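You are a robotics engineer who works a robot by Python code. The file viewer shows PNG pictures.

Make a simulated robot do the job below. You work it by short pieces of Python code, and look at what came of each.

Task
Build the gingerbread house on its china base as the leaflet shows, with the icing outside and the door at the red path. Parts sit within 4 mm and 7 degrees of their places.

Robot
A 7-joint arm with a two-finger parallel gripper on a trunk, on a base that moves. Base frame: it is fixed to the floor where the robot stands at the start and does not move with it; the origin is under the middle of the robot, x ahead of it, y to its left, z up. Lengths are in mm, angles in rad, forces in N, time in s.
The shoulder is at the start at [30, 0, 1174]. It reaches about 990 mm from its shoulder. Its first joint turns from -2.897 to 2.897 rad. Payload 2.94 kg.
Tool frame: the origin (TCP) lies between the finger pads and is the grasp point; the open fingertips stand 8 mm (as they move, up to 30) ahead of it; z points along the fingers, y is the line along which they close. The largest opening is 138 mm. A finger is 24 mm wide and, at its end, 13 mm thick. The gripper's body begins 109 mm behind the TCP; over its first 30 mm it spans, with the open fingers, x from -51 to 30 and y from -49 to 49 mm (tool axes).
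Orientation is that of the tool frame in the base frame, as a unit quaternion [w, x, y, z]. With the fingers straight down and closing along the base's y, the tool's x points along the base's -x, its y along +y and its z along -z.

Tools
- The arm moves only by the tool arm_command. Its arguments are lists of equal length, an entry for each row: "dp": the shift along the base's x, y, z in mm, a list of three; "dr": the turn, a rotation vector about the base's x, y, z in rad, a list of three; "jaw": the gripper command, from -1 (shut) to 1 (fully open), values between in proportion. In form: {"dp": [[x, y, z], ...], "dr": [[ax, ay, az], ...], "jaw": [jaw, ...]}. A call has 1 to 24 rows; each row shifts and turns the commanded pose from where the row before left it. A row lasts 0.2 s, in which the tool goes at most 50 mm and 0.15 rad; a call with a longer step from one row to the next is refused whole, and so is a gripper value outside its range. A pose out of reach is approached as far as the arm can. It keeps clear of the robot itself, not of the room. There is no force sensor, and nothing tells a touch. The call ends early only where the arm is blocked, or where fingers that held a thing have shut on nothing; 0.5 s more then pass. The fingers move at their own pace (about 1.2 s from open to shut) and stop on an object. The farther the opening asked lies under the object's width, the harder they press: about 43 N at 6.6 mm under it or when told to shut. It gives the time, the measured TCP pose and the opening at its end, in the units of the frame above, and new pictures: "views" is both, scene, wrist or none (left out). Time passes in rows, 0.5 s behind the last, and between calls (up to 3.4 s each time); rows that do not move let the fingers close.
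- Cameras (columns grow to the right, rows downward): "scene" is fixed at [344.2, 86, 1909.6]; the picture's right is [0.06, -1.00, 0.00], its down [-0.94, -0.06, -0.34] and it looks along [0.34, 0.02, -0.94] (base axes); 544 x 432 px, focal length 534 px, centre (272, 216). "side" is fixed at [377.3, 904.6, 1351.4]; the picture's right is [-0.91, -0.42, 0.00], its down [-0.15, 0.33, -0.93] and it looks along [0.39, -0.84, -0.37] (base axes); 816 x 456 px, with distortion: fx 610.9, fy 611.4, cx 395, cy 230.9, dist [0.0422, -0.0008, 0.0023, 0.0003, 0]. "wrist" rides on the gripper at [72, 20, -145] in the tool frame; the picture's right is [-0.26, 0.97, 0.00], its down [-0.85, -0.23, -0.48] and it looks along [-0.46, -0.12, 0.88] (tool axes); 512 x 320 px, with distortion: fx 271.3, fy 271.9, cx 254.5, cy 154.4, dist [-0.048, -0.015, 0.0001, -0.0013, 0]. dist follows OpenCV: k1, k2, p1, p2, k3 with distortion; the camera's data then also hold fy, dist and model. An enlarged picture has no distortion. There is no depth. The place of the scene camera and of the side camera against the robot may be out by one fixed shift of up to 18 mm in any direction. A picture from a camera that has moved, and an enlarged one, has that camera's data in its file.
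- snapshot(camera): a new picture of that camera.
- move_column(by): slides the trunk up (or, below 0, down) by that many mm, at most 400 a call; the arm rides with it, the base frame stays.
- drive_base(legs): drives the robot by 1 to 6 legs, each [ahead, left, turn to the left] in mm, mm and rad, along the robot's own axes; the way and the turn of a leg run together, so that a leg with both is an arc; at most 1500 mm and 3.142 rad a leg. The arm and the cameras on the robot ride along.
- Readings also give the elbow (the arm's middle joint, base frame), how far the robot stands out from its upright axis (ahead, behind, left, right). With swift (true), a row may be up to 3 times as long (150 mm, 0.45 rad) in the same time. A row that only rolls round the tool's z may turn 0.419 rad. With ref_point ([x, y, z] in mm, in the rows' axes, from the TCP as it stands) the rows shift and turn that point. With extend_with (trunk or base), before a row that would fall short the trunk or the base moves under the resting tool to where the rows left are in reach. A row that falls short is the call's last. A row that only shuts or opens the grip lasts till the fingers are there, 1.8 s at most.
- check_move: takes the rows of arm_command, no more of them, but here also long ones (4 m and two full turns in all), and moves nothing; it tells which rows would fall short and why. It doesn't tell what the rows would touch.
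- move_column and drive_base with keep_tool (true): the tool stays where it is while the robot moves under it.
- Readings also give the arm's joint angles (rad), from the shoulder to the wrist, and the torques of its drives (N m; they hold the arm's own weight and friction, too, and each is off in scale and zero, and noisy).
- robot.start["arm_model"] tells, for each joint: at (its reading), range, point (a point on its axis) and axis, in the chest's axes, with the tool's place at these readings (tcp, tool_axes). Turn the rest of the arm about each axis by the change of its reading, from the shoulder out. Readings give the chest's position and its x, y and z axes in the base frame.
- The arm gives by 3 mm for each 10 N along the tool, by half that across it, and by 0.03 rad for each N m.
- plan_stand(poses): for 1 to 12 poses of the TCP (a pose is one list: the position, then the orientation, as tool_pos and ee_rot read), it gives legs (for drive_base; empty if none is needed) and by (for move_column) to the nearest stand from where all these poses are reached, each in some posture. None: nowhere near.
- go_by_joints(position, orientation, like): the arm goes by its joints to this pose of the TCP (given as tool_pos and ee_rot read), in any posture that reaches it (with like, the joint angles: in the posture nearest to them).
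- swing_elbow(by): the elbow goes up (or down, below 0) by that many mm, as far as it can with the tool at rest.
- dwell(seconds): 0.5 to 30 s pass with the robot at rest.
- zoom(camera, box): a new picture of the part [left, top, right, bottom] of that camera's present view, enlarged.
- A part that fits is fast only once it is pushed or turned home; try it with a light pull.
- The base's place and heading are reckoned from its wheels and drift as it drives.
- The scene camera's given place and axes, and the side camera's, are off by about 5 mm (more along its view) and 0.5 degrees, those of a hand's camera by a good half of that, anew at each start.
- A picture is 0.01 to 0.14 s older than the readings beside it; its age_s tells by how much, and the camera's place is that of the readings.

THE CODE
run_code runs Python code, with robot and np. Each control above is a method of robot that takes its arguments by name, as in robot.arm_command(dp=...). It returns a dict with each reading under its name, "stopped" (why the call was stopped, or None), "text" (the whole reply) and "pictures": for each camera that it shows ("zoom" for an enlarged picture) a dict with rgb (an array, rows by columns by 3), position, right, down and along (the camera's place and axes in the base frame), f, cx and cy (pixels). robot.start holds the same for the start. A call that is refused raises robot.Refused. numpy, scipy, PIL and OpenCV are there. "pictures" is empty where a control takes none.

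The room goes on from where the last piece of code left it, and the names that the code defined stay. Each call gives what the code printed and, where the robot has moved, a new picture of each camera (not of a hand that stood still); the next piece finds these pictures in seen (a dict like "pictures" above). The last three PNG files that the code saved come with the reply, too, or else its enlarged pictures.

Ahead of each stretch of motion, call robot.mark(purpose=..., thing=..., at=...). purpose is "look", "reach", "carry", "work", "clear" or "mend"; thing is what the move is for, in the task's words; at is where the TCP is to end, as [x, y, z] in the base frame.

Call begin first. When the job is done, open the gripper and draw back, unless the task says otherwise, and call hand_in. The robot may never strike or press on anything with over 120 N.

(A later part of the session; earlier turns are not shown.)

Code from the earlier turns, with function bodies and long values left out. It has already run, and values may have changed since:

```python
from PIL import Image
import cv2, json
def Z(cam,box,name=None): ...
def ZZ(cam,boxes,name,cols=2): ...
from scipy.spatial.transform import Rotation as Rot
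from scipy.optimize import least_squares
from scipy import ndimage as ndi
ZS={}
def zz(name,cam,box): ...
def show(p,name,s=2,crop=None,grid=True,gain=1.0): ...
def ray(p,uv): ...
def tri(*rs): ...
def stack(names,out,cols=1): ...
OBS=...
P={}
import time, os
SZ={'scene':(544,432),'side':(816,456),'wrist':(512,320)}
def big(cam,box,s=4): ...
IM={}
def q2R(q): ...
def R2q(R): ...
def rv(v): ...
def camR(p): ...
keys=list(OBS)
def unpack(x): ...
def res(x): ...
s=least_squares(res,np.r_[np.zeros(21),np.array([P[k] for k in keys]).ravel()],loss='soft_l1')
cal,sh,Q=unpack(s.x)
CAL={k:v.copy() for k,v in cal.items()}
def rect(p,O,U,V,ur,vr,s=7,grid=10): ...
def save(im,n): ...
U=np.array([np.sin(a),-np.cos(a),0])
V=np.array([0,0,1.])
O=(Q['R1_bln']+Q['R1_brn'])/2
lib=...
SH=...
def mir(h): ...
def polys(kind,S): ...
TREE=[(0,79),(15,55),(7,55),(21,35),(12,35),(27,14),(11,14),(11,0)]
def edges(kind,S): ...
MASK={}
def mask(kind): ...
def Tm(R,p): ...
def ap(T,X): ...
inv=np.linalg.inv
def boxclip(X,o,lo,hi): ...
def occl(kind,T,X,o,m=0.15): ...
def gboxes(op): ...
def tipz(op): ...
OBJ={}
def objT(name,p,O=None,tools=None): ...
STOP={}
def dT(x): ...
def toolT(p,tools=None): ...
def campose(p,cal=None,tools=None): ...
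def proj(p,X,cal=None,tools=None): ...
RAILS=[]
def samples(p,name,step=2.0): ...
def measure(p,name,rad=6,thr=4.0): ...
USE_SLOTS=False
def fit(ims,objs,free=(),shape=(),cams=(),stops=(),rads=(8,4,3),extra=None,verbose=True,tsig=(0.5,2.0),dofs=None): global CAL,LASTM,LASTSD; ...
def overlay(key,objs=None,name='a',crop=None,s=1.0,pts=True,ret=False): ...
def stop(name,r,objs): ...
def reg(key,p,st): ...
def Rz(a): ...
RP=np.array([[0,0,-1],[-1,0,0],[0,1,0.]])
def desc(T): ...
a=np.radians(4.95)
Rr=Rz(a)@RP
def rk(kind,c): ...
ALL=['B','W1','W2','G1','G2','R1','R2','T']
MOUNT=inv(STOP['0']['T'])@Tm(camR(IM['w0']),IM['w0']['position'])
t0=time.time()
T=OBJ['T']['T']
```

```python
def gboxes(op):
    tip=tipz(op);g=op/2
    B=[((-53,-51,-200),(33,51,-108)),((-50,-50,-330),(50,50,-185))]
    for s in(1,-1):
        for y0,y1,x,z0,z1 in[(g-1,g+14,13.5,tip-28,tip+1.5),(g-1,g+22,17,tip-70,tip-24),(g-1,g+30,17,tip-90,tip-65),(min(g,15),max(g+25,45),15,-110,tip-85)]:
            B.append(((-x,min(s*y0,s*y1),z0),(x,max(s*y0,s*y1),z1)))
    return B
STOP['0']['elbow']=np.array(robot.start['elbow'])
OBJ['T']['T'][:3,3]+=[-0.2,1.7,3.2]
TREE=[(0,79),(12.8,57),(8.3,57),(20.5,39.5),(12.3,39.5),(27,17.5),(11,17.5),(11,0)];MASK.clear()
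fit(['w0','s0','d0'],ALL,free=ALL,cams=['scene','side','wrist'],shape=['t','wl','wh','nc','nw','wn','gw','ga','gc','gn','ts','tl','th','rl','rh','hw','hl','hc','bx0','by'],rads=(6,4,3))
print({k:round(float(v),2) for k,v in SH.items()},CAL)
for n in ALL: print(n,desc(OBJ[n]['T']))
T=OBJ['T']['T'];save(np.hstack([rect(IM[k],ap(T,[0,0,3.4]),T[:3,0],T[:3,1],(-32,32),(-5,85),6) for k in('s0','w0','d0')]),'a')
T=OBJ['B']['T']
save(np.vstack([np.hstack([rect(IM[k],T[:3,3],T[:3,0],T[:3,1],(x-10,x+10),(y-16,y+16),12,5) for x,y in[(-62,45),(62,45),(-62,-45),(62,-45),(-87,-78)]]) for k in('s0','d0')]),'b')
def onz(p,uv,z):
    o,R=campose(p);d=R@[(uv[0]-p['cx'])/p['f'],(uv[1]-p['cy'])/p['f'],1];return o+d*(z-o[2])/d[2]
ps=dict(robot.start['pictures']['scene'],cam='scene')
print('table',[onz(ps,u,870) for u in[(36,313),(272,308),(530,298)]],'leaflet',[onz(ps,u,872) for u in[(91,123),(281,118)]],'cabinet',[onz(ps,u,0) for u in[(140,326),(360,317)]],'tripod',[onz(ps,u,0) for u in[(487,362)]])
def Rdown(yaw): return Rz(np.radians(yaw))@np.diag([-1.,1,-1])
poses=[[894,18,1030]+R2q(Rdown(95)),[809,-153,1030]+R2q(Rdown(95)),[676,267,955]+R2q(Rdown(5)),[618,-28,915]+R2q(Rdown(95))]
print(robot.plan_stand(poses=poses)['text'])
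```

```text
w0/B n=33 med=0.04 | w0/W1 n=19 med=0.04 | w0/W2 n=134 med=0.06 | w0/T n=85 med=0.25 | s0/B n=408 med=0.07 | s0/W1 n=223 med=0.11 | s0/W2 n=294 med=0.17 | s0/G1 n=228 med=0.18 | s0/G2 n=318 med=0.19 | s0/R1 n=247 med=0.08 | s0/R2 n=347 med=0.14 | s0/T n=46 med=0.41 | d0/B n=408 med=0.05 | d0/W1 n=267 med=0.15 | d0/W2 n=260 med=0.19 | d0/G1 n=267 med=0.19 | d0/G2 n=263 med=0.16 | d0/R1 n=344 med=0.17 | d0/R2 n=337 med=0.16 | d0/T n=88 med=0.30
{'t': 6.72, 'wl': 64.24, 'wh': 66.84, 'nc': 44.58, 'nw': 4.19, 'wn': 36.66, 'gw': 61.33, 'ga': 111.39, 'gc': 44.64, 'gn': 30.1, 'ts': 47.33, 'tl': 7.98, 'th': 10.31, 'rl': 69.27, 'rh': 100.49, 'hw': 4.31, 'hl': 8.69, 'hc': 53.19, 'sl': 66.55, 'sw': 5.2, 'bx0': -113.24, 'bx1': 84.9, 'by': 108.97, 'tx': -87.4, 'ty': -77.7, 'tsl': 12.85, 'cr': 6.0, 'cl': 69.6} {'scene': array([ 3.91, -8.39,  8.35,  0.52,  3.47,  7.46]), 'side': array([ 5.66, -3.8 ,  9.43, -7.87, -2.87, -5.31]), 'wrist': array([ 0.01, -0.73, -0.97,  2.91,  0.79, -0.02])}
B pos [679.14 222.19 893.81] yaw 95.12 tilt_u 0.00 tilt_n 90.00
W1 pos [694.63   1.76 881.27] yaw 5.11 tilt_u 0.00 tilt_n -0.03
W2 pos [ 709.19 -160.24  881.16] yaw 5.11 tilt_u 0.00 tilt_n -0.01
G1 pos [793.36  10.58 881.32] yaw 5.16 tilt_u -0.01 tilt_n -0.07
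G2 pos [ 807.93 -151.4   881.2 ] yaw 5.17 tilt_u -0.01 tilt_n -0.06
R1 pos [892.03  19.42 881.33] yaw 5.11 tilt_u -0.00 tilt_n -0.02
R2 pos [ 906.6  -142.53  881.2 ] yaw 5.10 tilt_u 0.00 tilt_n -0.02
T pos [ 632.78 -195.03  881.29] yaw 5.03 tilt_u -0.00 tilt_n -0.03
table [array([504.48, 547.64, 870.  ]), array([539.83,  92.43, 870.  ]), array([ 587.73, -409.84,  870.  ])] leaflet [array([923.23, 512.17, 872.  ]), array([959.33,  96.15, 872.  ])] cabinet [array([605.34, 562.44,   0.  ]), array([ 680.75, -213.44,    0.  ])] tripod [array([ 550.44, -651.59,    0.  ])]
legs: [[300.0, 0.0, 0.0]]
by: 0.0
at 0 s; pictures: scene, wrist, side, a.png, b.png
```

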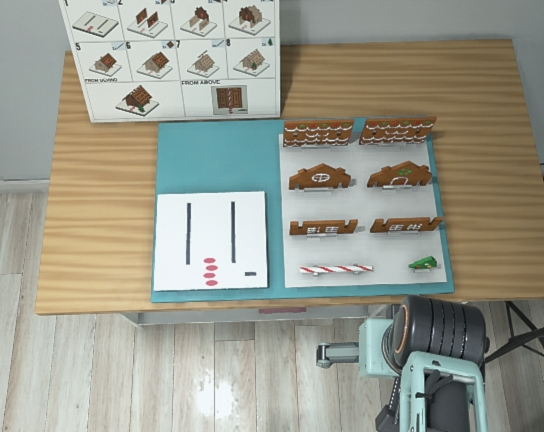

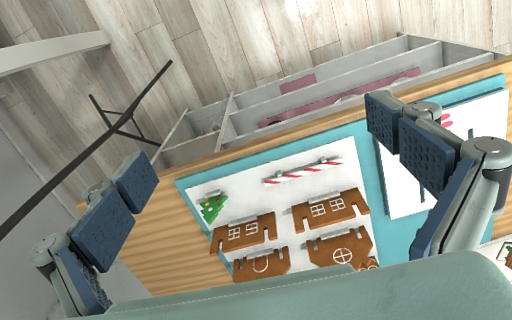

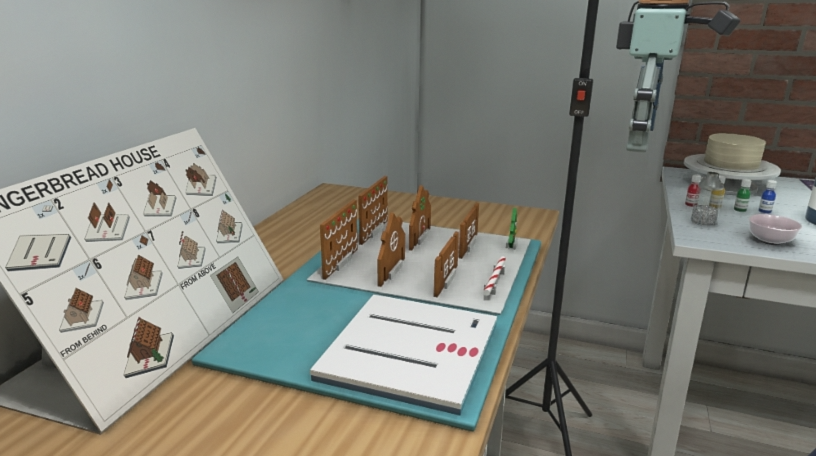

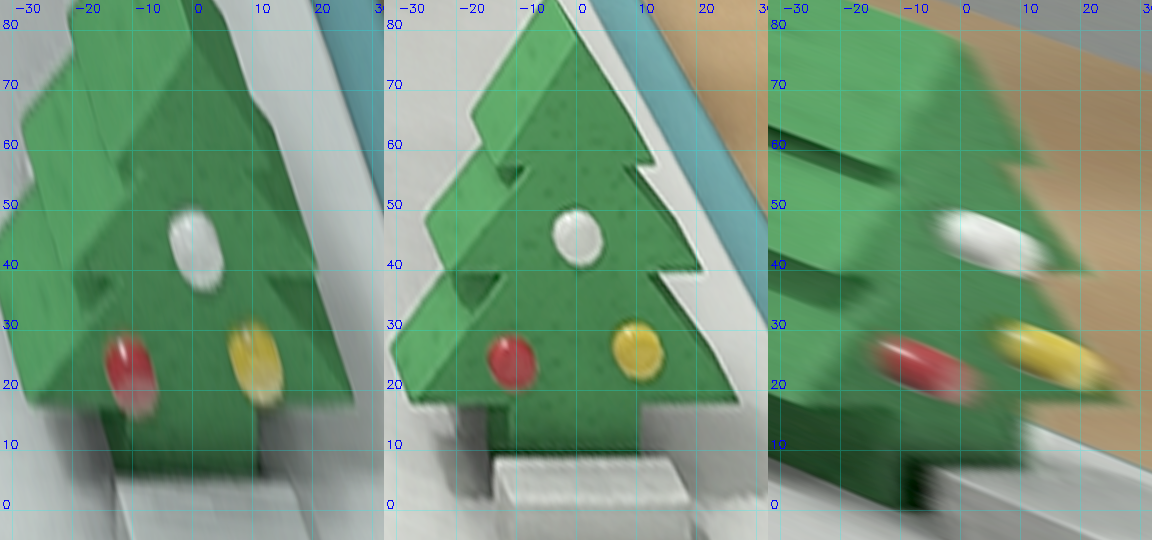

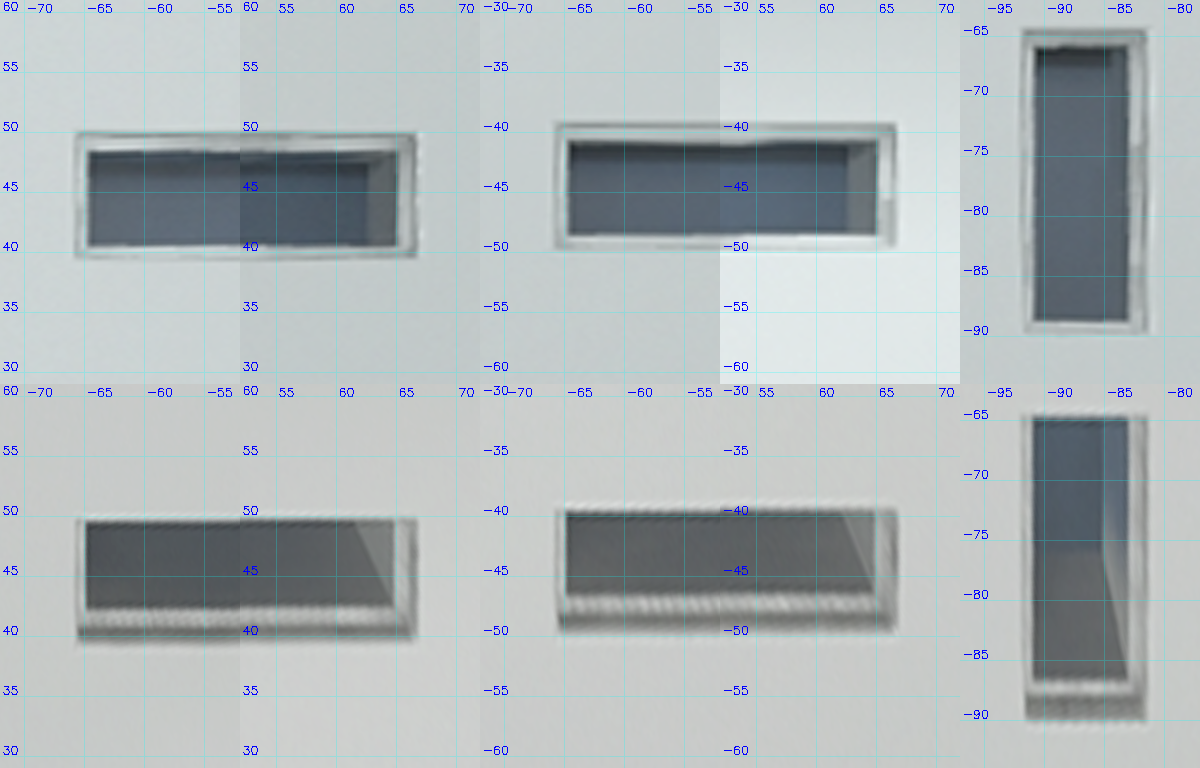

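```python
def gboxes(op):
    tip=tipz(op);g=op/2
    B=[((-53,-51,-200),(33,51,-108)),((-50,-50,-330),(50,50,-185))]
    for s in(1,-1):
        L=[(g-1,g+14,13.5,tip-28,tip+1.5),(g-1,g+22,17,tip-70,tip-24),(g-1,g+30,17,tip-90,tip-65)]
        for f in np.linspace(0,1,6):
            y=30+(g+12-30)*f;z=-108+(tip-80+108)*f;L.append((y-14,y+14,15,z-9,z+9))
        for y0,y1,x,z0,z1 in L: B.append(((-x,min(s*y0,s*y1),z0),(x,max(s*y0,s*y1),z1)))
    return B
OBJ['B']['T']=OBJ['B']['T']@dT([0.5,0,0,0,0,0]);SH['bx0']-=.5;SH['bx1']-=.5;SH.update(sl=66.2,tx=-87.2,ty=-77.2,tsl=12.7)
TREE=[(0,79.3),(13.1,57.6),(7.7,57.6),(21,39.7),(12,39.7),(27.1,17.7),(10.9,17.7),(10.9,0)];MASK.clear()
AM=robot.start['arm_model'];AP=np.array(AM['point']);AA=np.array(AM['axis']);AA/=np.linalg.norm(AA,axis=1)[:,None];RG=np.array(AM['range'])
def fk(q,chest):
    T=Tm(np.eye(3),chest);pts=[]
    for i in range(7):
        pts.append(ap(T,AP[i]));R=rv(AA[i]*(q[i]-AM['at'][i]));T=T@Tm(R,AP[i]-R@AP[i])
    return T@Tm(np.array(AM['tool_axes']).T,AM['tcp']),np.array(pts)
def ik(T,chest,q0):
    def f(q):
        F,_=fk(q,chest);return np.r_[F[:3,3]-T[:3,3],300*Rot.from_matrix(F[:3,:3]@T[:3,:3].T).as_rotvec(),.5*(q-q0),1.*q[2]]
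    s=least_squares(f,np.clip(q0,RG[:,0]+.01,RG[:,1]-.01),bounds=(RG[:,0],RG[:,1]));return s.x,np.linalg.norm(s.fun[:6])
def interp(A,B,f): 
    return Tm(rv(f*Rot.from_matrix(B[:3,:3]@A[:3,:3].T).as_rotvec())@A[:3,:3],A[:3,3]+f*(B[:3,3]-A[:3,3]))
def home(n):
    "pose of a part in the frame of the china base"
    c=np.sqrt(.5);sd=SH.get('sd',7.0)
    if n=='WL': return Tm(Rz(-np.pi/2)@RP,[0,SH['gc'],-sd])
    if n=='WR': return Tm(Rz(np.pi/2)@RP,[0,-SH['gc'],-sd])
    if n=='GB': return Tm(Rz(np.pi)@RP,[SH['nc'],0,0])
    if n=='GF': return Tm(RP,[-SH['nc'],0,0])
    if n=='T': return Tm(RP,[SH['tx'],SH['ty'],-sd])
    s=1 if n=='RL' else -1;v=np.array([0,-s*c,c]);nn=np.array([0,s*c,c])
    return Tm(np.array([np.cross(v,nn),v,nn]).T,np.array([0,0,SH['ga']])-v*(SH['ts']+SH['hc'])+nn*SH['t']/2)
def topgrip(h,camu,depth=22,u=0):
    "tool pose in the part's frame; camu: side of the hand camera along the part's u"
    x=np.array([camu,0,0.]);z=np.array([0,-1.,0]);return Tm(np.array([x,np.cross(z,x),z]).T,[u,h-depth+30,0])
def sidegrip(al,v=62,tipu=-52):
    al=np.radians(al);z=np.array([np.cos(al),-np.sin(al),0]);x=np.array([np.sin(al),np.cos(al),0])
    return Tm(np.array([x,np.cross(z,x),z]).T,np.array([tipu-12*np.sin(al),v,0])-30*z)
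def up(T,h): T=T.copy();T[2,3]+=h;return T
B=OBJ['B']['T']
for bx,by in[(230,0),(240,-40)]:
  print('stand',bx,by);q=np.array(AM['at'])
  for n,h,G in[('W1','WL',topgrip(67,1)),('W2','WR',topgrip(67,-1)),('G1','GB',topgrip(111,-1)),('G2','GF',topgrip(111,1)),('R1','RL',topgrip(100,1)),('R2','RR',sidegrip(20)),('R2','RR',sidegrip(40)),('T','T',topgrip(79,1))]:
    q=np.array(AM['at'])
    for lab,T in[('pick',up(OBJ[n]['T']@G,0)),('lift',up(OBJ[n]['T']@G,70)),('put',B@home(h)@G)]:
        q,e=ik(T,[bx,by,1173],q);print(n,lab,T[:3,3].round(),q,round(e,1),fk(q,[bx,by,1173])[1][3].round())
```

```text
stand 230 0
W1 pick [695.   2. 956.] [ 0.17  0.47  0.21  2.01 -0.15  0.68 -1.53] 0.0 [ 450.  -26. 1480.]
W1 lift [ 695.    2. 1026.] [ 0.06  0.33  0.08  1.96 -0.03  0.85 -1.63] 0.0 [ 408.   -7. 1503.]
W1 put [676. 267. 962.] [-0.65  0.57 -0.1   1.79  0.08  0.78  0.42] 0.0 [ 440.  132. 1457.]
W2 pick [ 709. -160.  956.] [ 0.27  0.55 -0.09  1.86  0.07  0.74  1.08] 0.0 [ 467.  -60. 1463.]
W2 lift [ 709. -160. 1026.] [ 0.31  0.43 -0.04  1.81  0.02  0.91  1.12] 0.0 [ 431.  -57. 1487.]
W2 put [684. 178. 962.] [-0.27  0.5   0.16  1.92 -0.11  0.73  0.4 ] 0.0 [ 454.   59. 1472.]
G1 pick [ 793.   11. 1000.] [-0.07  0.6  -0.06  1.61  0.04  0.94  1.47] 0.0 [ 490.   13. 1452.]
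G1 lift [ 793.   11. 1070.] [-0.04  0.51 -0.02  1.53  0.01  1.1   1.49] 0.0 [ 465.    7. 1471.]
G1 put [ 724.  226. 1013.] [-0.26  0.55  0.26  1.67 -0.17  0.95 -1.08] 0.0 [ 467.   64. 1462.]
G2 pick [ 808. -151. 1000.] [ 0.39  0.69  0.18  1.45 -0.13  1.01 -1.84] 0.0 [ 499.  -91. 1429.]
G2 lift [ 808. -151. 1070.] [ 0.31  0.61  0.06  1.37 -0.04  1.16 -1.91] 0.0 [ 483.  -69. 1449.]
G2 put [ 635.  218. 1013.] [-0.46  0.35  0.08  1.98 -0.04  0.82 -1.1 ] 0.0 [ 398.   71. 1499.]
R1 pick [892.  19. 989.] [ 0.05  0.89  0.16  1.12 -0.14  1.15 -1.55] 0.0 [ 560.  -11. 1374.]
R1 lift [ 892.   19. 1059.] [-0.    0.82  0.06  1.03 -0.04  1.29 -1.61] 0.0 [ 546.    3. 1394.]
R1 put [ 680.  219. 1013.] [-0.03  0.51  0.04  2.01  1.01  0.96 -0.78] 0.0 [ 466.    8. 1470.]
R2 pick [899. -59. 953.] [-0.35  1.28 -0.08  0.98 -1.1   1.48 -0.87] 0.0 [ 595.  117. 1242.]
R2 lift [ 899.  -59. 1023.] [-0.32  1.14 -0.03  1.05 -1.14  1.53 -0.93] 0.0 [ 584.  107. 1292.]
R2 put [598. 192. 988.] [-1.09  0.79  0.16  2.54 -1.8   1.48 -0.65] 0.0 [ 385.  251. 1402.]
R2 pick [899. -60. 962.] [-0.24  1.08 -0.01  1.11 -0.9   1.28 -1.  ] 0.0 [ 584.   78. 1313.]
R2 lift [ 899.  -60. 1032.] [-0.23  0.97 -0.    1.12 -0.89  1.35 -1.08] 0.0 [ 567.   73. 1349.]
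R2 put [599. 199. 994.] [-1.05  0.59  0.15  2.37 -1.44  1.2  -1.12] 0.0 [ 368.  201. 1454.]
T pick [ 633. -195.  968.] [ 0.64  0.41  0.18  2.05 -0.11  0.69 -2.04] 0.0 [ 404.  -99. 1490.]
T lift [ 633. -195. 1038.] [ 0.54  0.28  0.07  2.   -0.02  0.87 -2.12] 0.0 [ 374.  -65. 1510.]
T put [600. 138. 974.] [-0.31  0.28  0.09  2.23 -0.04  0.63 -1.24] 0.0 [ 386.   43. 1509.]
stand 240 -40
W1 pick [695.   2. 956.] [ 0.08  0.45  0.22  2.04 -0.15  0.67 -1.43] 0.0 [ 457.  -49. 1483.]
W1 lift [ 695.    2. 1026.] [-0.03  0.31  0.08  1.99 -0.03  0.84 -1.53] 0.0 [ 412.  -33. 1505.]
W1 put [676. 267. 962.] [-0.73  0.6  -0.1   1.73  0.08  0.81  0.49] 0.0 [ 446.  112. 1450.]
W2 pick [ 709. -160.  956.] [ 0.19  0.5  -0.09  1.94  0.07  0.71  1.16] 0.0 [ 469.  -82. 1472.]
W2 lift [ 709. -160. 1026.] [ 0.24  0.38 -0.03  1.89  0.02  0.88  1.2 ] 0.0 [ 429.  -80. 1495.]
W2 put [684. 178. 962.] [-0.36  0.52  0.16  1.89 -0.11  0.74  0.49] 0.0 [ 463.   38. 1469.]
G1 pick [ 793.   11. 1000.] [-0.14  0.58 -0.06  1.64  0.04  0.92  1.55] 0.0 [ 494.  -10. 1456.]
G1 lift [ 793.   11. 1070.] [-0.11  0.49 -0.02  1.56  0.01  1.09  1.57] 0.0 [ 468.  -18. 1475.]
G1 put [ 724.  226. 1013.] [-0.34  0.58  0.26  1.62 -0.17  0.96 -1.  ] 0.0 [ 478.   43. 1457.]
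G2 pick [ 808. -151. 1000.] [ 0.33  0.64  0.18  1.54 -0.13  0.97 -1.77] 0.0 [ 501. -113. 1441.]
G2 lift [ 808. -151. 1070.] [ 0.25  0.55  0.06  1.46 -0.04  1.13 -1.84] 0.0 [ 482.  -92. 1461.]
G2 put [ 635.  218. 1013.] [-0.55  0.38  0.08  1.93 -0.04  0.83 -1.01] 0.0 [ 409.   49. 1495.]
R1 pick [892.  19. 989.] [-0.    0.86  0.17  1.16 -0.14  1.13 -1.49] 0.0 [ 565.  -33. 1381.]
R1 lift [ 892.   19. 1059.] [-0.06  0.79  0.06  1.08 -0.04  1.27 -1.54] 0.0 [ 549.  -20. 1402.]
R1 put [ 680.  219. 1013.] [-0.12  0.5   0.05  2.03  1.07  0.9  -0.75] 0.0 [ 472.  -14. 1472.]
R2 pick [899. -59. 953.] [-0.4   1.3  -0.07  0.95 -1.06  1.53 -0.86] 0.0 [ 598.   98. 1238.]
R2 lift [ 899.  -59. 1023.] [-0.38  1.15 -0.03  1.02 -1.11  1.58 -0.92] 0.0 [ 589.   88. 1287.]
R2 put [598. 192. 988.] [-1.17  0.79  0.16  2.44 -1.7   1.45 -0.75] 0.0 [ 373.  219. 1403.]
R2 pick [899. -60. 962.] [-0.3   1.08 -0.    1.11 -0.88  1.32 -0.96] 0.0 [ 589.   58. 1312.]
R2 lift [ 899.  -60. 1032.] [-0.3   0.97  0.    1.11 -0.87  1.4  -1.05] 0.0 [ 573.   53. 1348.]
R2 put [599. 199. 994.] [-1.13  0.62  0.15  2.26 -1.35  1.23 -1.18] 0.0 [ 368.  177. 1446.]
T pick [ 633. -195.  968.] [ 0.56  0.36  0.18  2.14 -0.1   0.65 -1.97] 0.0 [ 406. -118. 1499.]
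T lift [ 633. -195. 1038.] [ 0.46  0.21  0.06  2.08 -0.02  0.84 -2.05] 0.0 [ 370.  -87. 1517.]
T put [600. 138. 974.] [-0.42  0.3   0.08  2.21 -0.04  0.64 -1.13] 0.0 [ 396.   19. 1507.]
at 0 s; pictures: none, as the robot has not moved
```

```python
robot.mark(purpose='reach',thing='first side wall',at=[642,-93,1147])
r=robot.drive_base(legs=[[215,-30,0]]);print(r['text'])
LAST=r
stop('1',r,ALL)
reg('w1',big('wrist',[40,0,512,290],3),'1')
overlay('w1',name='a',s=.8)
```

```text
t: 1.9
tool_pos: [644.4, -93.0, 1146.9]
ee_rot: [-0.001, -0.002, 1.0, 0.0]
opening: 138.0
joint angles: [0.323, 0.098, 0.176, 1.89, -0.019, 1.155, -0.14]
joint torques: [1.03, -10.23, 1.04, -7.95, 0.0, 0.13, -0.19]
elbow: [314.7, -45.6, 1529.2]
trunk travel left (down, up): [-395.0, 59.0]
robot x, y, heading: [218.5, -30.9, 0.004]
stands out: [479.0, 283.0, 283.0, 283.0]
chest position: [216.8, -30.6, 1175.2]
chest axes: [[1.0, 0.002, -0.0003], [-0.002, 1.0, 0.0001], [0.0003, -0.0001, 1.0]]
at 2 s; pictures: scene, wrist, side, a.png
```

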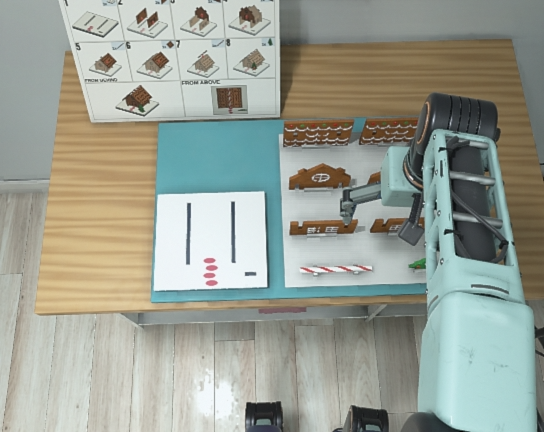

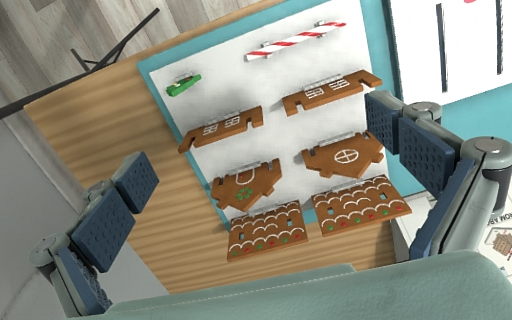

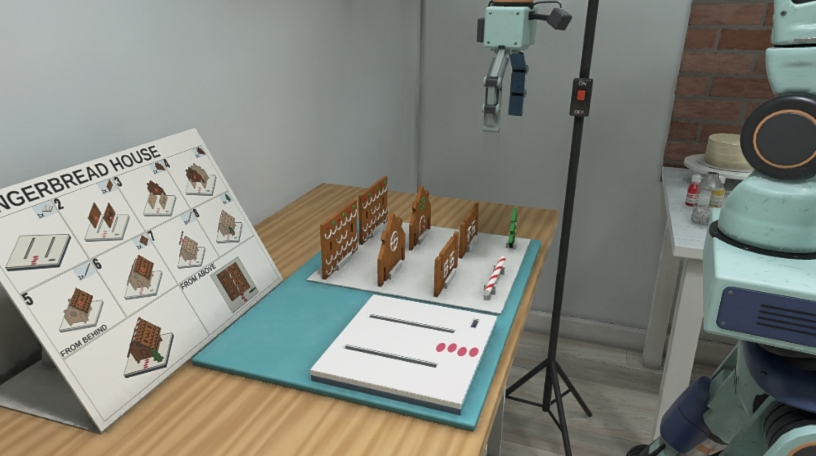

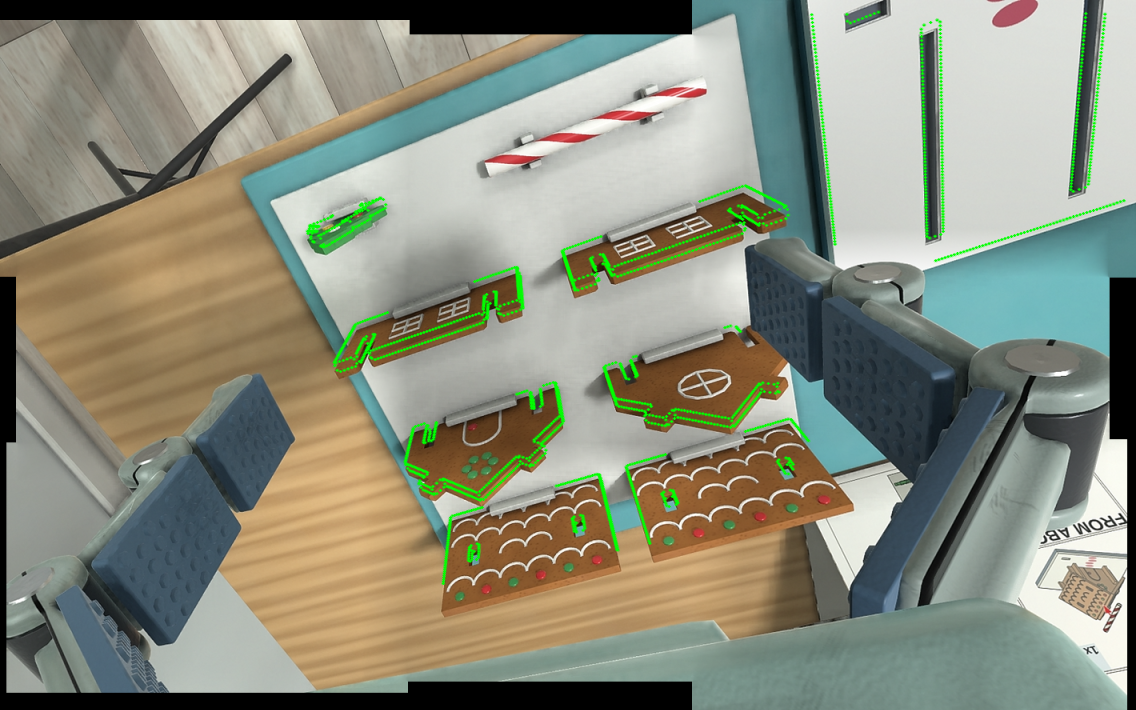

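```python
STOP['1']['sig']=[10,10,10,20,20,20]
fit(['w1'],ALL,stops=['1'],rads=(14,12,8,4));print(STOP['1']['d'])
del STOP['1']['sig'];STOP['0']['sig']=[4,3,.5,2,2,5]
SHP=['t','wl','wh','nc','nw','wn','gw','ga','gc','gn','ts','tl','rl','rh','hw','hl','hc','bx0','by']
SH.update(hl=8.9,hc=52.9,wn=37.1,th=9.8)
fit(['w0','w1','s0','d0'],ALL,free=ALL,cams=['scene','side','wrist'],stops=['0','1'],shape=SHP,rads=(4,3))
print({k:round(float(v),2) for k,v in SH.items()},CAL,STOP['0']['d'],STOP['1']['d'])
for n in ALL: print(n,desc(OBJ[n]['T']))
overlay('w1',name='a',s=.8)
```

```text
w1/B n=128 med=0.15 | w1/W1 n=225 med=0.12 | w1/W2 n=208 med=0.09 | w1/G1 n=166 med=0.19 | w1/G2 n=251 med=0.15 | w1/R1 n=112 med=0.20 | w1/R2 n=108 med=0.10 | w1/T n=44 med=0.18
[4.52 1.67 0.44 0.64 0.17 1.5 ]
w0/B n=34 med=0.03 | w0/W1 n=201 med=0.13 | w0/W2 n=158 med=0.10 | w0/T n=91 med=0.24 | w1/B n=128 med=0.10 | w1/W1 n=231 med=0.12 | w1/W2 n=209 med=0.08 | w1/G1 n=156 med=0.22 | w1/G2 n=254 med=0.15 | w1/R1 n=109 med=0.12 | w1/R2 n=103 med=0.09 | w1/T n=43 med=0.18 | s0/B n=408 med=0.07 | s0/W1 n=222 med=0.12 | s0/W2 n=294 med=0.19 | s0/G1 n=231 med=0.20 | s0/G2 n=319 med=0.20 | s0/R1 n=247 med=0.09 | s0/R2 n=347 med=0.13 | s0/T n=47 med=0.29 | d0/B n=408 med=0.05 | d0/W1 n=266 med=0.16 | d0/W2 n=262 med=0.19 | d0/G1 n=268 med=0.23 | d0/G2 n=262 med=0.18 | d0/R1 n=342 med=0.17 | d0/R2 n=336 med=0.16 | d0/T n=90 med=0.25
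{'t': 6.71, 'wl': 64.19, 'wh': 66.77, 'nc': 44.54, 'nw': 4.19, 'wn': 36.65, 'gw': 61.25, 'ga': 111.35, 'gc': 44.57, 'gn': 30.08, 'ts': 47.36, 'tl': 7.96, 'th': 9.8, 'rl': 69.18, 'rh': 100.38, 'hw': 4.34, 'hl': 8.67, 'hc': 53.15, 'sl': 66.2, 'sw': 5.2, 'bx0': -113.53, 'bx1': 84.4, 'by': 108.85, 'tx': -87.2, 'ty': -77.2, 'tsl': 12.7, 'cr': 6.0, 'cl': 69.6} {'scene': array([  6.45, -12.08,   9.9 ,   0.54,   2.96,   6.75]), 'side': array([ 3.69, -5.67, 13.08, -7.89, -3.6 , -5.57]), 'wrist': array([ 0.07, -1.02, -1.25,  2.41, -0.25,  0.17])} [-4.52 -1.22 -0.14  0.23 -0.19 -0.59] [ 0.14  0.06  0.14 -0.25  0.4   0.14]
B pos [683.24 220.34 894.69] yaw 95.17 tilt_u 0.00 tilt_n 90.00
W1 pos [698.5    0.05 882.11] yaw 5.15 tilt_u 0.00 tilt_n -0.03
W2 pos [ 713.13 -161.66  882.06] yaw 5.16 tilt_u 0.00 tilt_n -0.01
G1 pos [797.11   8.97 882.16] yaw 5.20 tilt_u -0.01 tilt_n -0.07
G2 pos [ 811.75 -152.77  882.09] yaw 5.20 tilt_u -0.00 tilt_n -0.05
R1 pos [895.69  17.85 882.18] yaw 5.15 tilt_u -0.00 tilt_n -0.02
R2 pos [ 910.34 -143.86  882.08] yaw 5.14 tilt_u 0.00 tilt_n -0.03
T pos [ 636.83 -196.44  881.83] yaw 5.09 tilt_u -0.00 tilt_n -0.07
at 2 s; pictures: a.png
```

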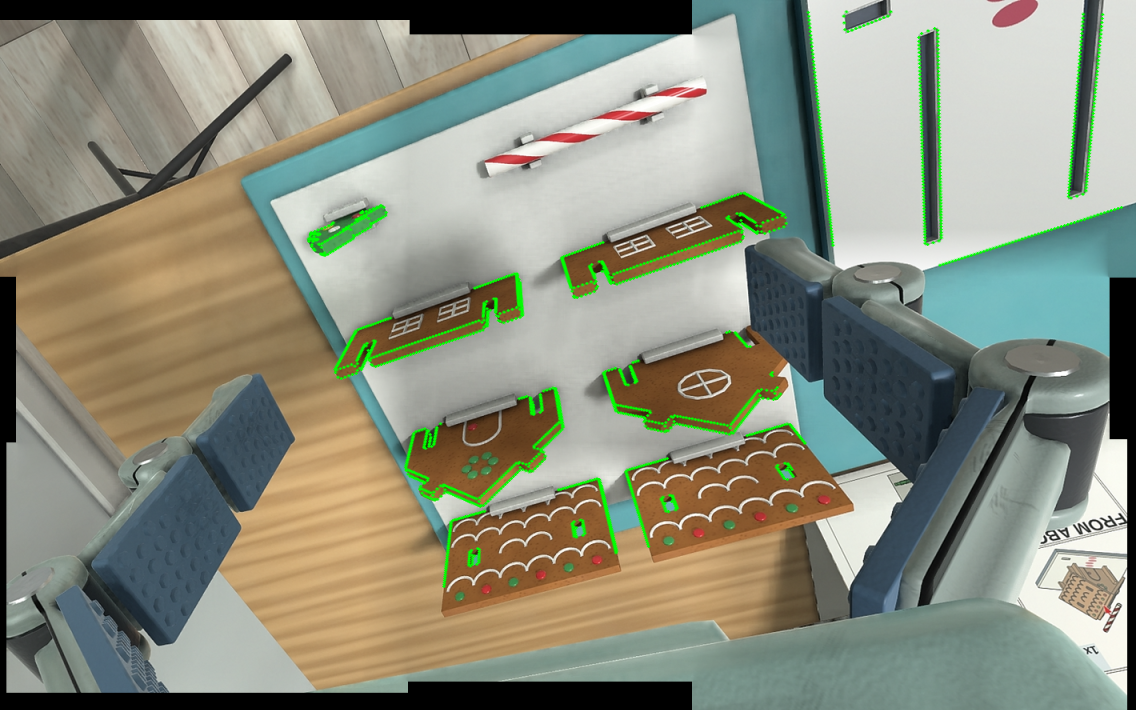

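```python
def rel(A,B): return B[:3,3]-A[:3,3],Rot.from_matrix(B[:3,:3]@A[:3,:3].T).as_rotvec()
def meas(r): return Tm(q2R(r['ee_rot']),r['tool_pos'])
CMD=STOP['1']['T'].copy();JAW=1.0
def jaw(op): return float(np.clip(op/69-1,-1,1))
def path(wps,v=42,w=0.135,blend=25,start=None,ease=True,nmin=1):
    "smooth rows through the way points"
    W=[CMD if start is None else start]+list(wps);D=[W[0]]
    for A,B in zip(W[:-1],W[1:]):
        dp,dr=rel(A,B);n=max(1,int(np.ceil(max(np.linalg.norm(dp),np.linalg.norm(dr)*v/w))));D+=[interp(A,B,(i+1)/n) for i in range(n)]
    Pp=np.array([T[:3,3] for T in D]);Qq=Rot.from_matrix([T[:3,:3] for T in D]).as_quat()
    for i in range(1,len(Qq)):
        if Qq[i]@Qq[i-1]<0: Qq[i]*=-1
    X=np.c_[Pp,Qq];n=len(X)
    if blend and len(W)>2: X=np.array([X[i-min(blend,i,n-1-i):i+min(blend,i,n-1-i)+1].mean(0) for i in range(n)])
    Rr=Rot.from_quat(X[:,3:]);c=np.r_[0,np.cumsum(np.maximum(np.linalg.norm(np.diff(X[:,:3],axis=0),axis=1)/v,(Rr[1:]*Rr[:-1].inv()).magnitude()/w)+1e-9)]
    N=max(nmin,1)
    while True:
        wt=np.ones(N)
        if ease and N>=3: wt[0]=.55;wt[-1]=.45
        if wt.sum()>=c[-1]: break
        N+=1
    s=np.cumsum(wt)/wt.sum()*c[-1];Y=np.array([np.interp(s,c,X[:,j]) for j in range(7)]).T
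    return [Tm(Rot.from_quat(y[3:]).as_matrix(),y[:3]) for y in Y]
def rows(Ts,jaws=None):
    dp=[];dr=[];A=CMD
    for T in Ts: a,b=rel(A,T);dp.append([float(x) for x in a.round(4)]);dr.append([float(x) for x in b.round(7)]);A=T
    if jaws is None: jaws=JAW
    if np.isscalar(jaws): jaws=[jaws]*len(Ts)
    return dict(dp=dp,dr=dr,jaw=[float(j) for j in jaws])
HIST=[]
def go(Ts,jaws=None,**kw):
    global CMD,JAW,LAST
    a=rows(Ts,jaws);r=robot.arm_command(**a,**kw);CMD=Ts[-1].copy();JAW=a['jaw'][-1];LAST=r
    dp,dr=rel(CMD,meas(r));HIST.append((CMD.copy(),{k:v for k,v in r.items() if k!='pictures'}))
    print('rows',len(Ts),'t',r['t'],'stopped',r['stopped'],'pos',r['tool_pos'],'meas-cmd',dp,dr*1e3,'open',r['opening'],'\n q',r['joint angles'],'tq',r['joint torques'],'trunk',r['trunk travel left (down, up)'])
    if r['stopped']: print(r['text'])
    return r
def check(Ts,jaws=None): r=robot.check_move(**rows(Ts,jaws));print(len(Ts),r['text']);return r
G=topgrip(SH['wh'],1,20);Tg=OBJ['W1']['T']@G
Ts=path([up(Tg,75),up(Tg,35)]);check(Ts,jaw(30))
robot.mark(purpose='reach',thing='first side wall',at=Tg[:3,3].round(1).tolist())
r=go(Ts,jaw(30))
def boxof(cam,X,m=8):
    p=dict(robot.start['pictures'][cam],cam=cam);uv=proj(p,X);W,H=SZ[cam]
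    return [int(max(0,uv[:,0].min()-m)),int(max(0,uv[:,1].min()-m)),int(min(W,uv[:,0].max()+m)),int(min(H,uv[:,1].max()+m))]
def cube(c,h): return np.array([[c[0]+i*h[0],c[1]+j*h[1],c[2]+k*h[2]] for i in(-1,1) for j in(-1,1) for k in(-1,1)])
def look(name,objs,c=None,h=(90,90,70),cams='wsd',wbox=(60,0,512,280)):
    stop(name,LAST,objs)
    if c is None: c=ap(CMD,[0,0,30])
    if 'w' in cams: reg('w'+name,big('wrist',list(wbox),3),name)
    if 's' in cams: reg('s'+name,big('scene',boxof('scene',cube(c,h)),6),name)
    if 'd' in cams: reg('d'+name,big('side',boxof('side',cube(c,h)),6),name)
look('2',ALL)
overlay('w2',name='a',s=.8);overlay('d2',name='b');overlay('s2',name='c')
```

```text
14 every row is in reach
rows 14 t 5.2 stopped None pos [699.6, -0.2, 994.7] meas-cmd [ 1.14 -0.25  0.83] [-0.17  3.37 -0.8 ] open 29.7 
 q [0.26, 0.457, 0.4, 1.922, -0.241, 0.812, -1.389] tq [0.87, -14.51, 2.68, -6.17, 0.15, -0.03, -0.14] trunk [-395.0, 59.0]
at 5 s; pictures: scene, wrist, side, a.png, b.png, c.png
```

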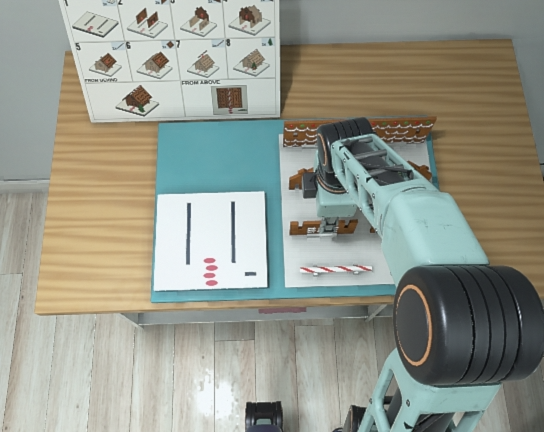

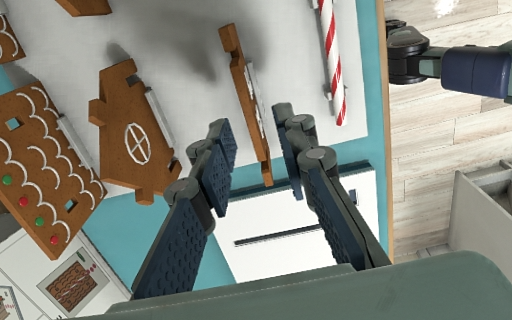

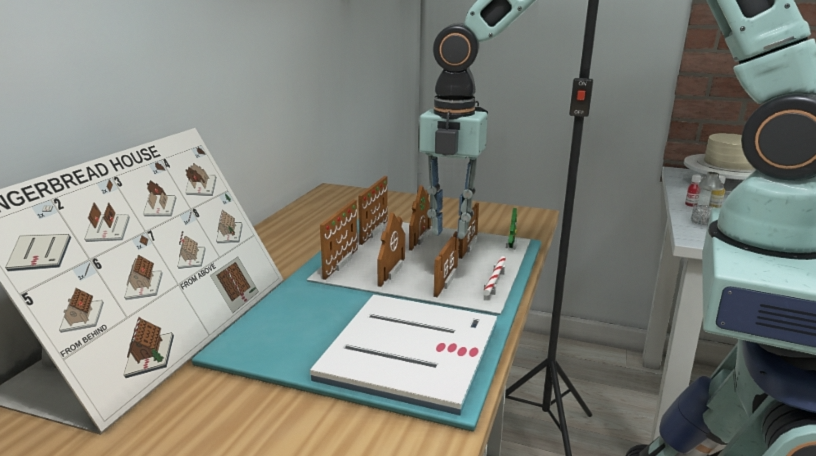

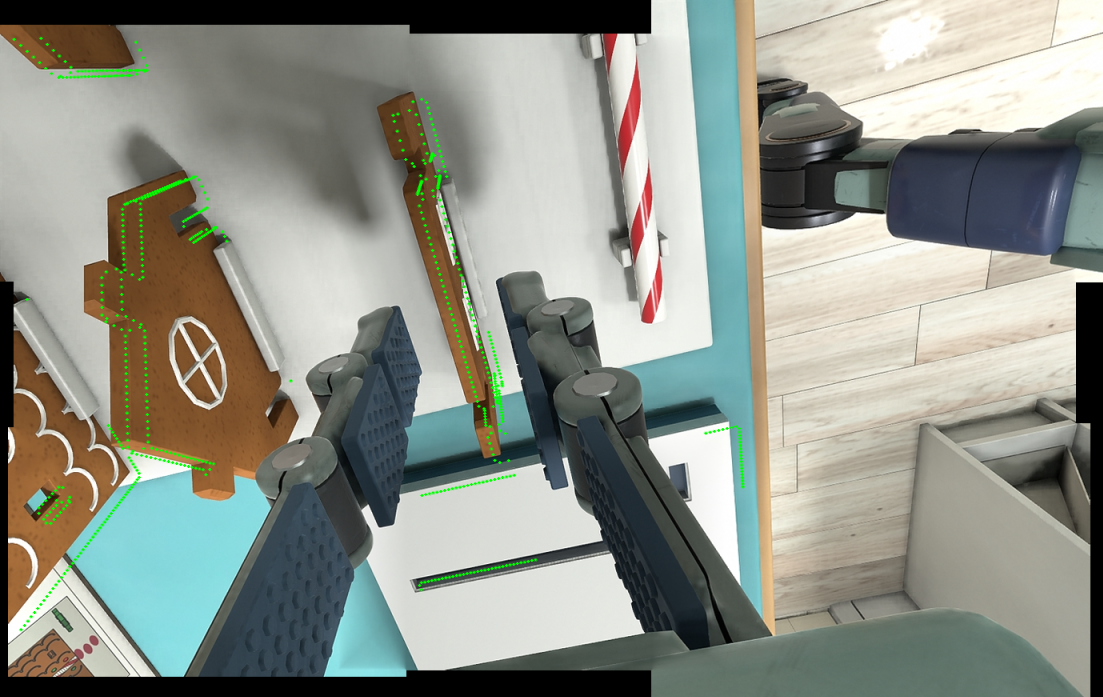

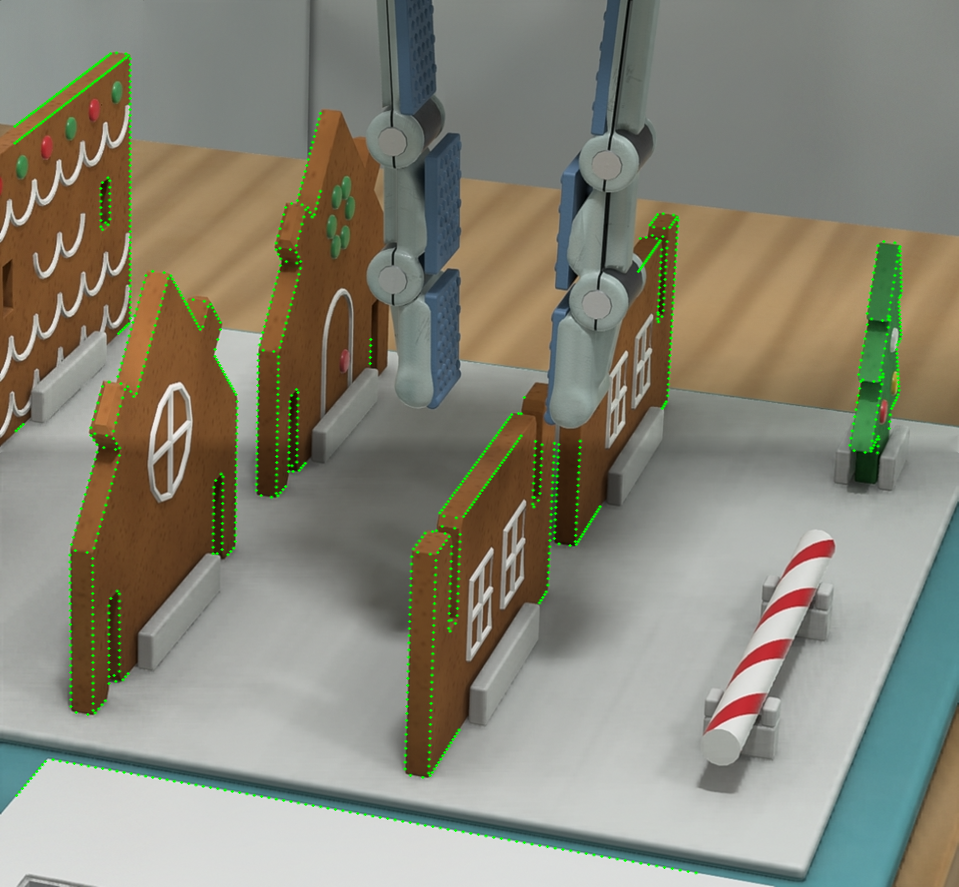

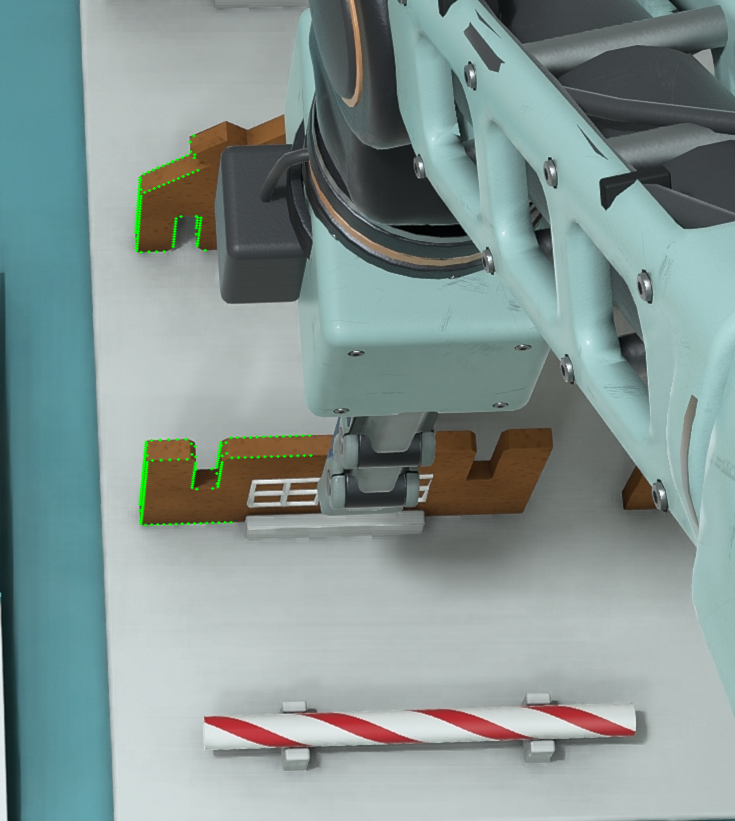

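```python
def coarse(key,objs,apply,x0,scale,n=400,iters=4):
    "random search on the distance to strong edges"
    p=IM[key];im=cv2.GaussianBlur(p['rgb'],(0,0),1.5).astype(np.float32)
    gx=cv2.Sobel(im,cv2.CV_32F,1,0)/8;gy=cv2.Sobel(im,cv2.CV_32F,0,1)/8
    e=cv2.Canny(im.astype(np.uint8),25,60)>0;dt=ndi.distance_transform_edt(~e)
    S={}
    for nm in objs:
        I,F,uv,N=samples(p,nm,3)
        if len(I): E=edges(OBJ[nm]['kind'],SH)[I];S[nm]=E[:,0]+(E[:,1]-E[:,0])*F[:,None]
    def cost(x,cap):
        apply(x);uv=np.concatenate([proj(p,ap(objT(nm,p),X)) for nm,X in S.items()])
        return np.minimum(ndi.map_coordinates(dt,[uv[:,1]-.5,uv[:,0]-.5],order=1,mode='nearest'),cap).mean()
    rng=np.random.default_rng(0);best=np.array(x0,float)
    for it in range(iters):
        C=[best]+list(best+rng.normal(size=(n,len(best)))*np.array(scale)/2**it);c=[cost(x,max(3,12/2**it)) for x in C];best=C[int(np.argmin(c))]
    apply(best);print('coarse',best,min(c));return best
def coarse_stop(name,objs,sc=2.5):
    def apx(x): STOP[name]['d']=np.r_[x,0,0,0]
    return coarse('w'+name,objs,apx,[0,0,0],[sc]*3)
coarse_stop('2',ALL,4)
STOP['2']['sig']=[10,10,10,20,20,20]
fit(['w2'],ALL,stops=['2'],rads=(8,4));print(STOP['2']['d']);del STOP['2']['sig']
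def disc(p,c,r0,r1):
    th=np.linspace(0,2*np.pi,60,endpoint=False);rr=np.arange(r0,r1,.25)
    G=(np.array(c)+np.stack([np.cos(th),np.sin(th)],1)[:,None]*rr[None,:,None]-.5).astype(np.float32)
    v=cv2.remap(p['rgb'],G[...,0],G[...,1],cv2.INTER_LINEAR).astype(float);return G,v
crops=[]
for k,cs in[('d2',[(393,142),(393,280),(607,165),(597,303)]),('w2',[(362,571),(416,456),(744,480),(702,386)])]:
    row=[]
    for x,y in cs:
        im=cv2.resize(IM[k]['rgb'][y-36:y+36,x-36:x+36],None,fx=4,fy=4,interpolation=cv2.INTER_CUBIC);cv2.drawMarker(im,(144,144),(255,0,0),0,10,1);row.append(im)
    crops.append(np.hstack(row))
save(np.vstack(crops),'a')
```

```text
coarse [-3.48  3.93 -0.25] 0.8328287354256373
w2/B n=45 med=0.13 | w2/W1 n=210 med=0.27 | w2/G1 n=182 med=0.28 | w2/G2 n=50 med=0.13 | w2/R1 n=82 med=0.12
[-3.28  3.81 -0.54 -2.24 -0.57 -1.09]
at 5 s; pictures: a.png
```

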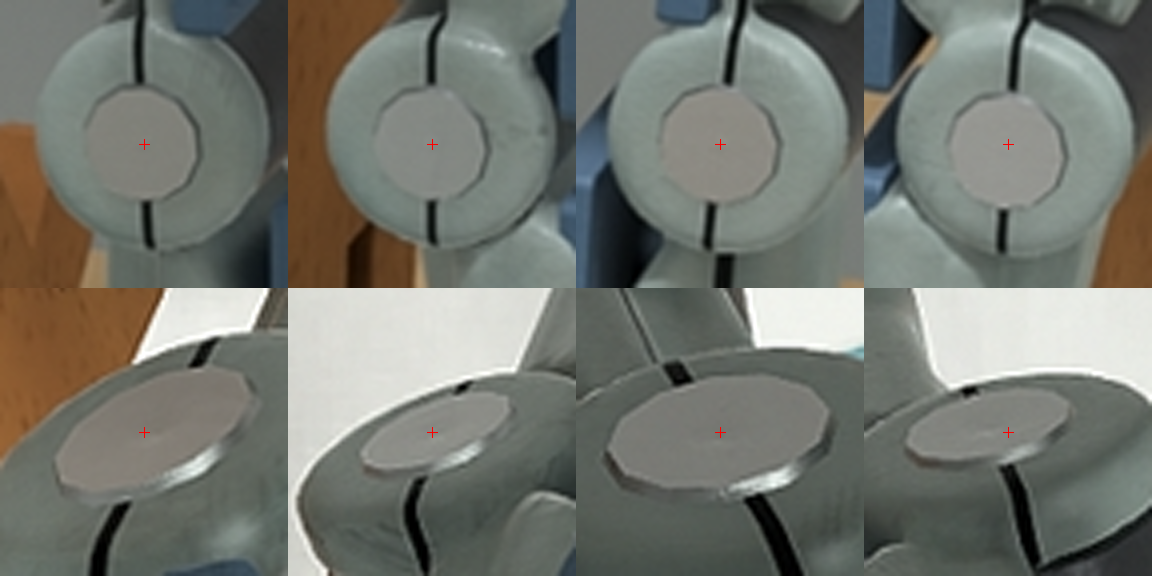

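```python
PINS=[('d2',-1,-1,'1',(392.5,141.75)),('d2',-1,-1,'2',(392.6,279.75)),('d2',-1,1,'1',(606.6,164.75)),('d2',-1,1,'2',(596.5,304.5)),
      ('w2',1,-1,'1',(364.7,569.3)),('w2',1,-1,'2',(417.2,455.3)),('w2',1,1,'1',(743.3,479.2)),('w2',1,1,'2',(696.5,383.8))]
SH.update(px=14.,py1=27.,pz1=-40.,py2=26.,pz2=0.)
PK=['px','py1','pz1','py2','pz2']
def pinres(O,S,cal,tl):
    return np.concatenate([(proj(IM[k],ap(toolT(IM[k],tl),[sx*S['px'],sy*S['py'+j],S['pz'+j]]),cal,tl)-uv)/0.6 for k,sx,sy,j,uv in PINS])
fit(['w0','w1','w2','s0','d0'],ALL,free=ALL,cams=['scene','side','wrist'],stops=['0','1','2'],shape=SHP+PK,rads=(4,3),extra=pinres,verbose=False)
print({k:round(float(v),2) for k,v in SH.items()},CAL,[STOP[k]['d'] for k in STOP],pinres(OBJ,SH,CAL,{}))
for n in ALL: print(n,desc(OBJ[n]['T']))
print('wall in tool',inv(toolT(IM['w2']))@OBJ['W1']['T'])
T=toolT(IM['d2'])
save(np.hstack([rect(IM['d2'],ap(T,[-12,0,0]),T[:3,1],-T[:3,2],(-40,40),(-40,60),7),rect(IM['w2'],ap(T,[12,0,0]),T[:3,1],-T[:3,2],(-40,40),(-40,60),7)]),'a')
```

```text
{'t': 6.75, 'wl': 64.44, 'wh': 66.93, 'nc': 44.71, 'nw': 4.21, 'wn': 36.73, 'gw': 61.47, 'ga': 111.77, 'gc': 44.72, 'gn': 30.2, 'ts': 47.55, 'tl': 8.0, 'th': 9.8, 'rl': 69.43, 'rh': 100.74, 'hw': 4.37, 'hl': 8.71, 'hc': 53.34, 'sl': 66.2, 'sw': 5.2, 'bx0': -114.28, 'bx1': 84.4, 'by': 109.26, 'tx': -87.2, 'ty': -77.2, 'tsl': 12.7, 'cr': 6.0, 'cl': 69.6, 'px': 13.34, 'py1': 29.66, 'pz1': -48.66, 'py2': 28.65, 'pz2': -8.95} {'scene': array([  5.72, -15.01,   9.51,   0.58,   3.9 ,   9.31]), 'side': array([-2.31, -4.32, 12.02, -7.78, -1.14, -4.4 ]), 'wrist': array([ 0.17,  0.61,  0.71,  2.85, -0.15,  2.46])} [array([-4.43, -0.9 , -0.12,  0.61, -0.51, -0.35]), array([-0.5 , -0.02,  0.13,  0.77,  0.02,  0.8 ]), array([-0.11,  0.66, -0.02, -1.72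, -0.4 , -0.3 ])] [ 0.15 -0.06  0.58 -0.39  0.29  0.94  0.24 -0.05 -0.27  0.33 -0.34 -0.49 -0.31  0.58 -0.11 -0.41]
B pos [687.8  220.89 892.21] yaw 95.01 tilt_u 0.00 tilt_n 90.00
W1 pos [702.17  -0.32 879.6 ] yaw 5.01 tilt_u -0.00 tilt_n 0.02
W2 pos [ 716.43 -162.68  879.59] yaw 5.01 tilt_u 0.00 tilt_n 0.00
G1 pos [801.21   8.37 879.65] yaw 5.04 tilt_u -0.01 tilt_n -0.08
G2 pos [ 815.47 -154.02  879.58] yaw 5.05 tilt_u -0.00 tilt_n -0.06
R1 pos [900.17  17.02 879.7 ] yaw 5.00 tilt_u 0.00 tilt_n -0.03
R2 pos [ 914.44 -145.34  879.61] yaw 4.99 tilt_u 0.00 tilt_n -0.03
T pos [ 639.78 -197.46  879.42] yaw 4.94 tilt_u -0.00 tilt_n -0.06
wall in tool [[  1.     0.    -0.     0.01]
 [  0.     0.     1.    -3.54]
 [  0.    -1.     0.   115.1 ]
 [  0.     0.     0.     1.  ]]
at 5 s; pictures: a.png
```

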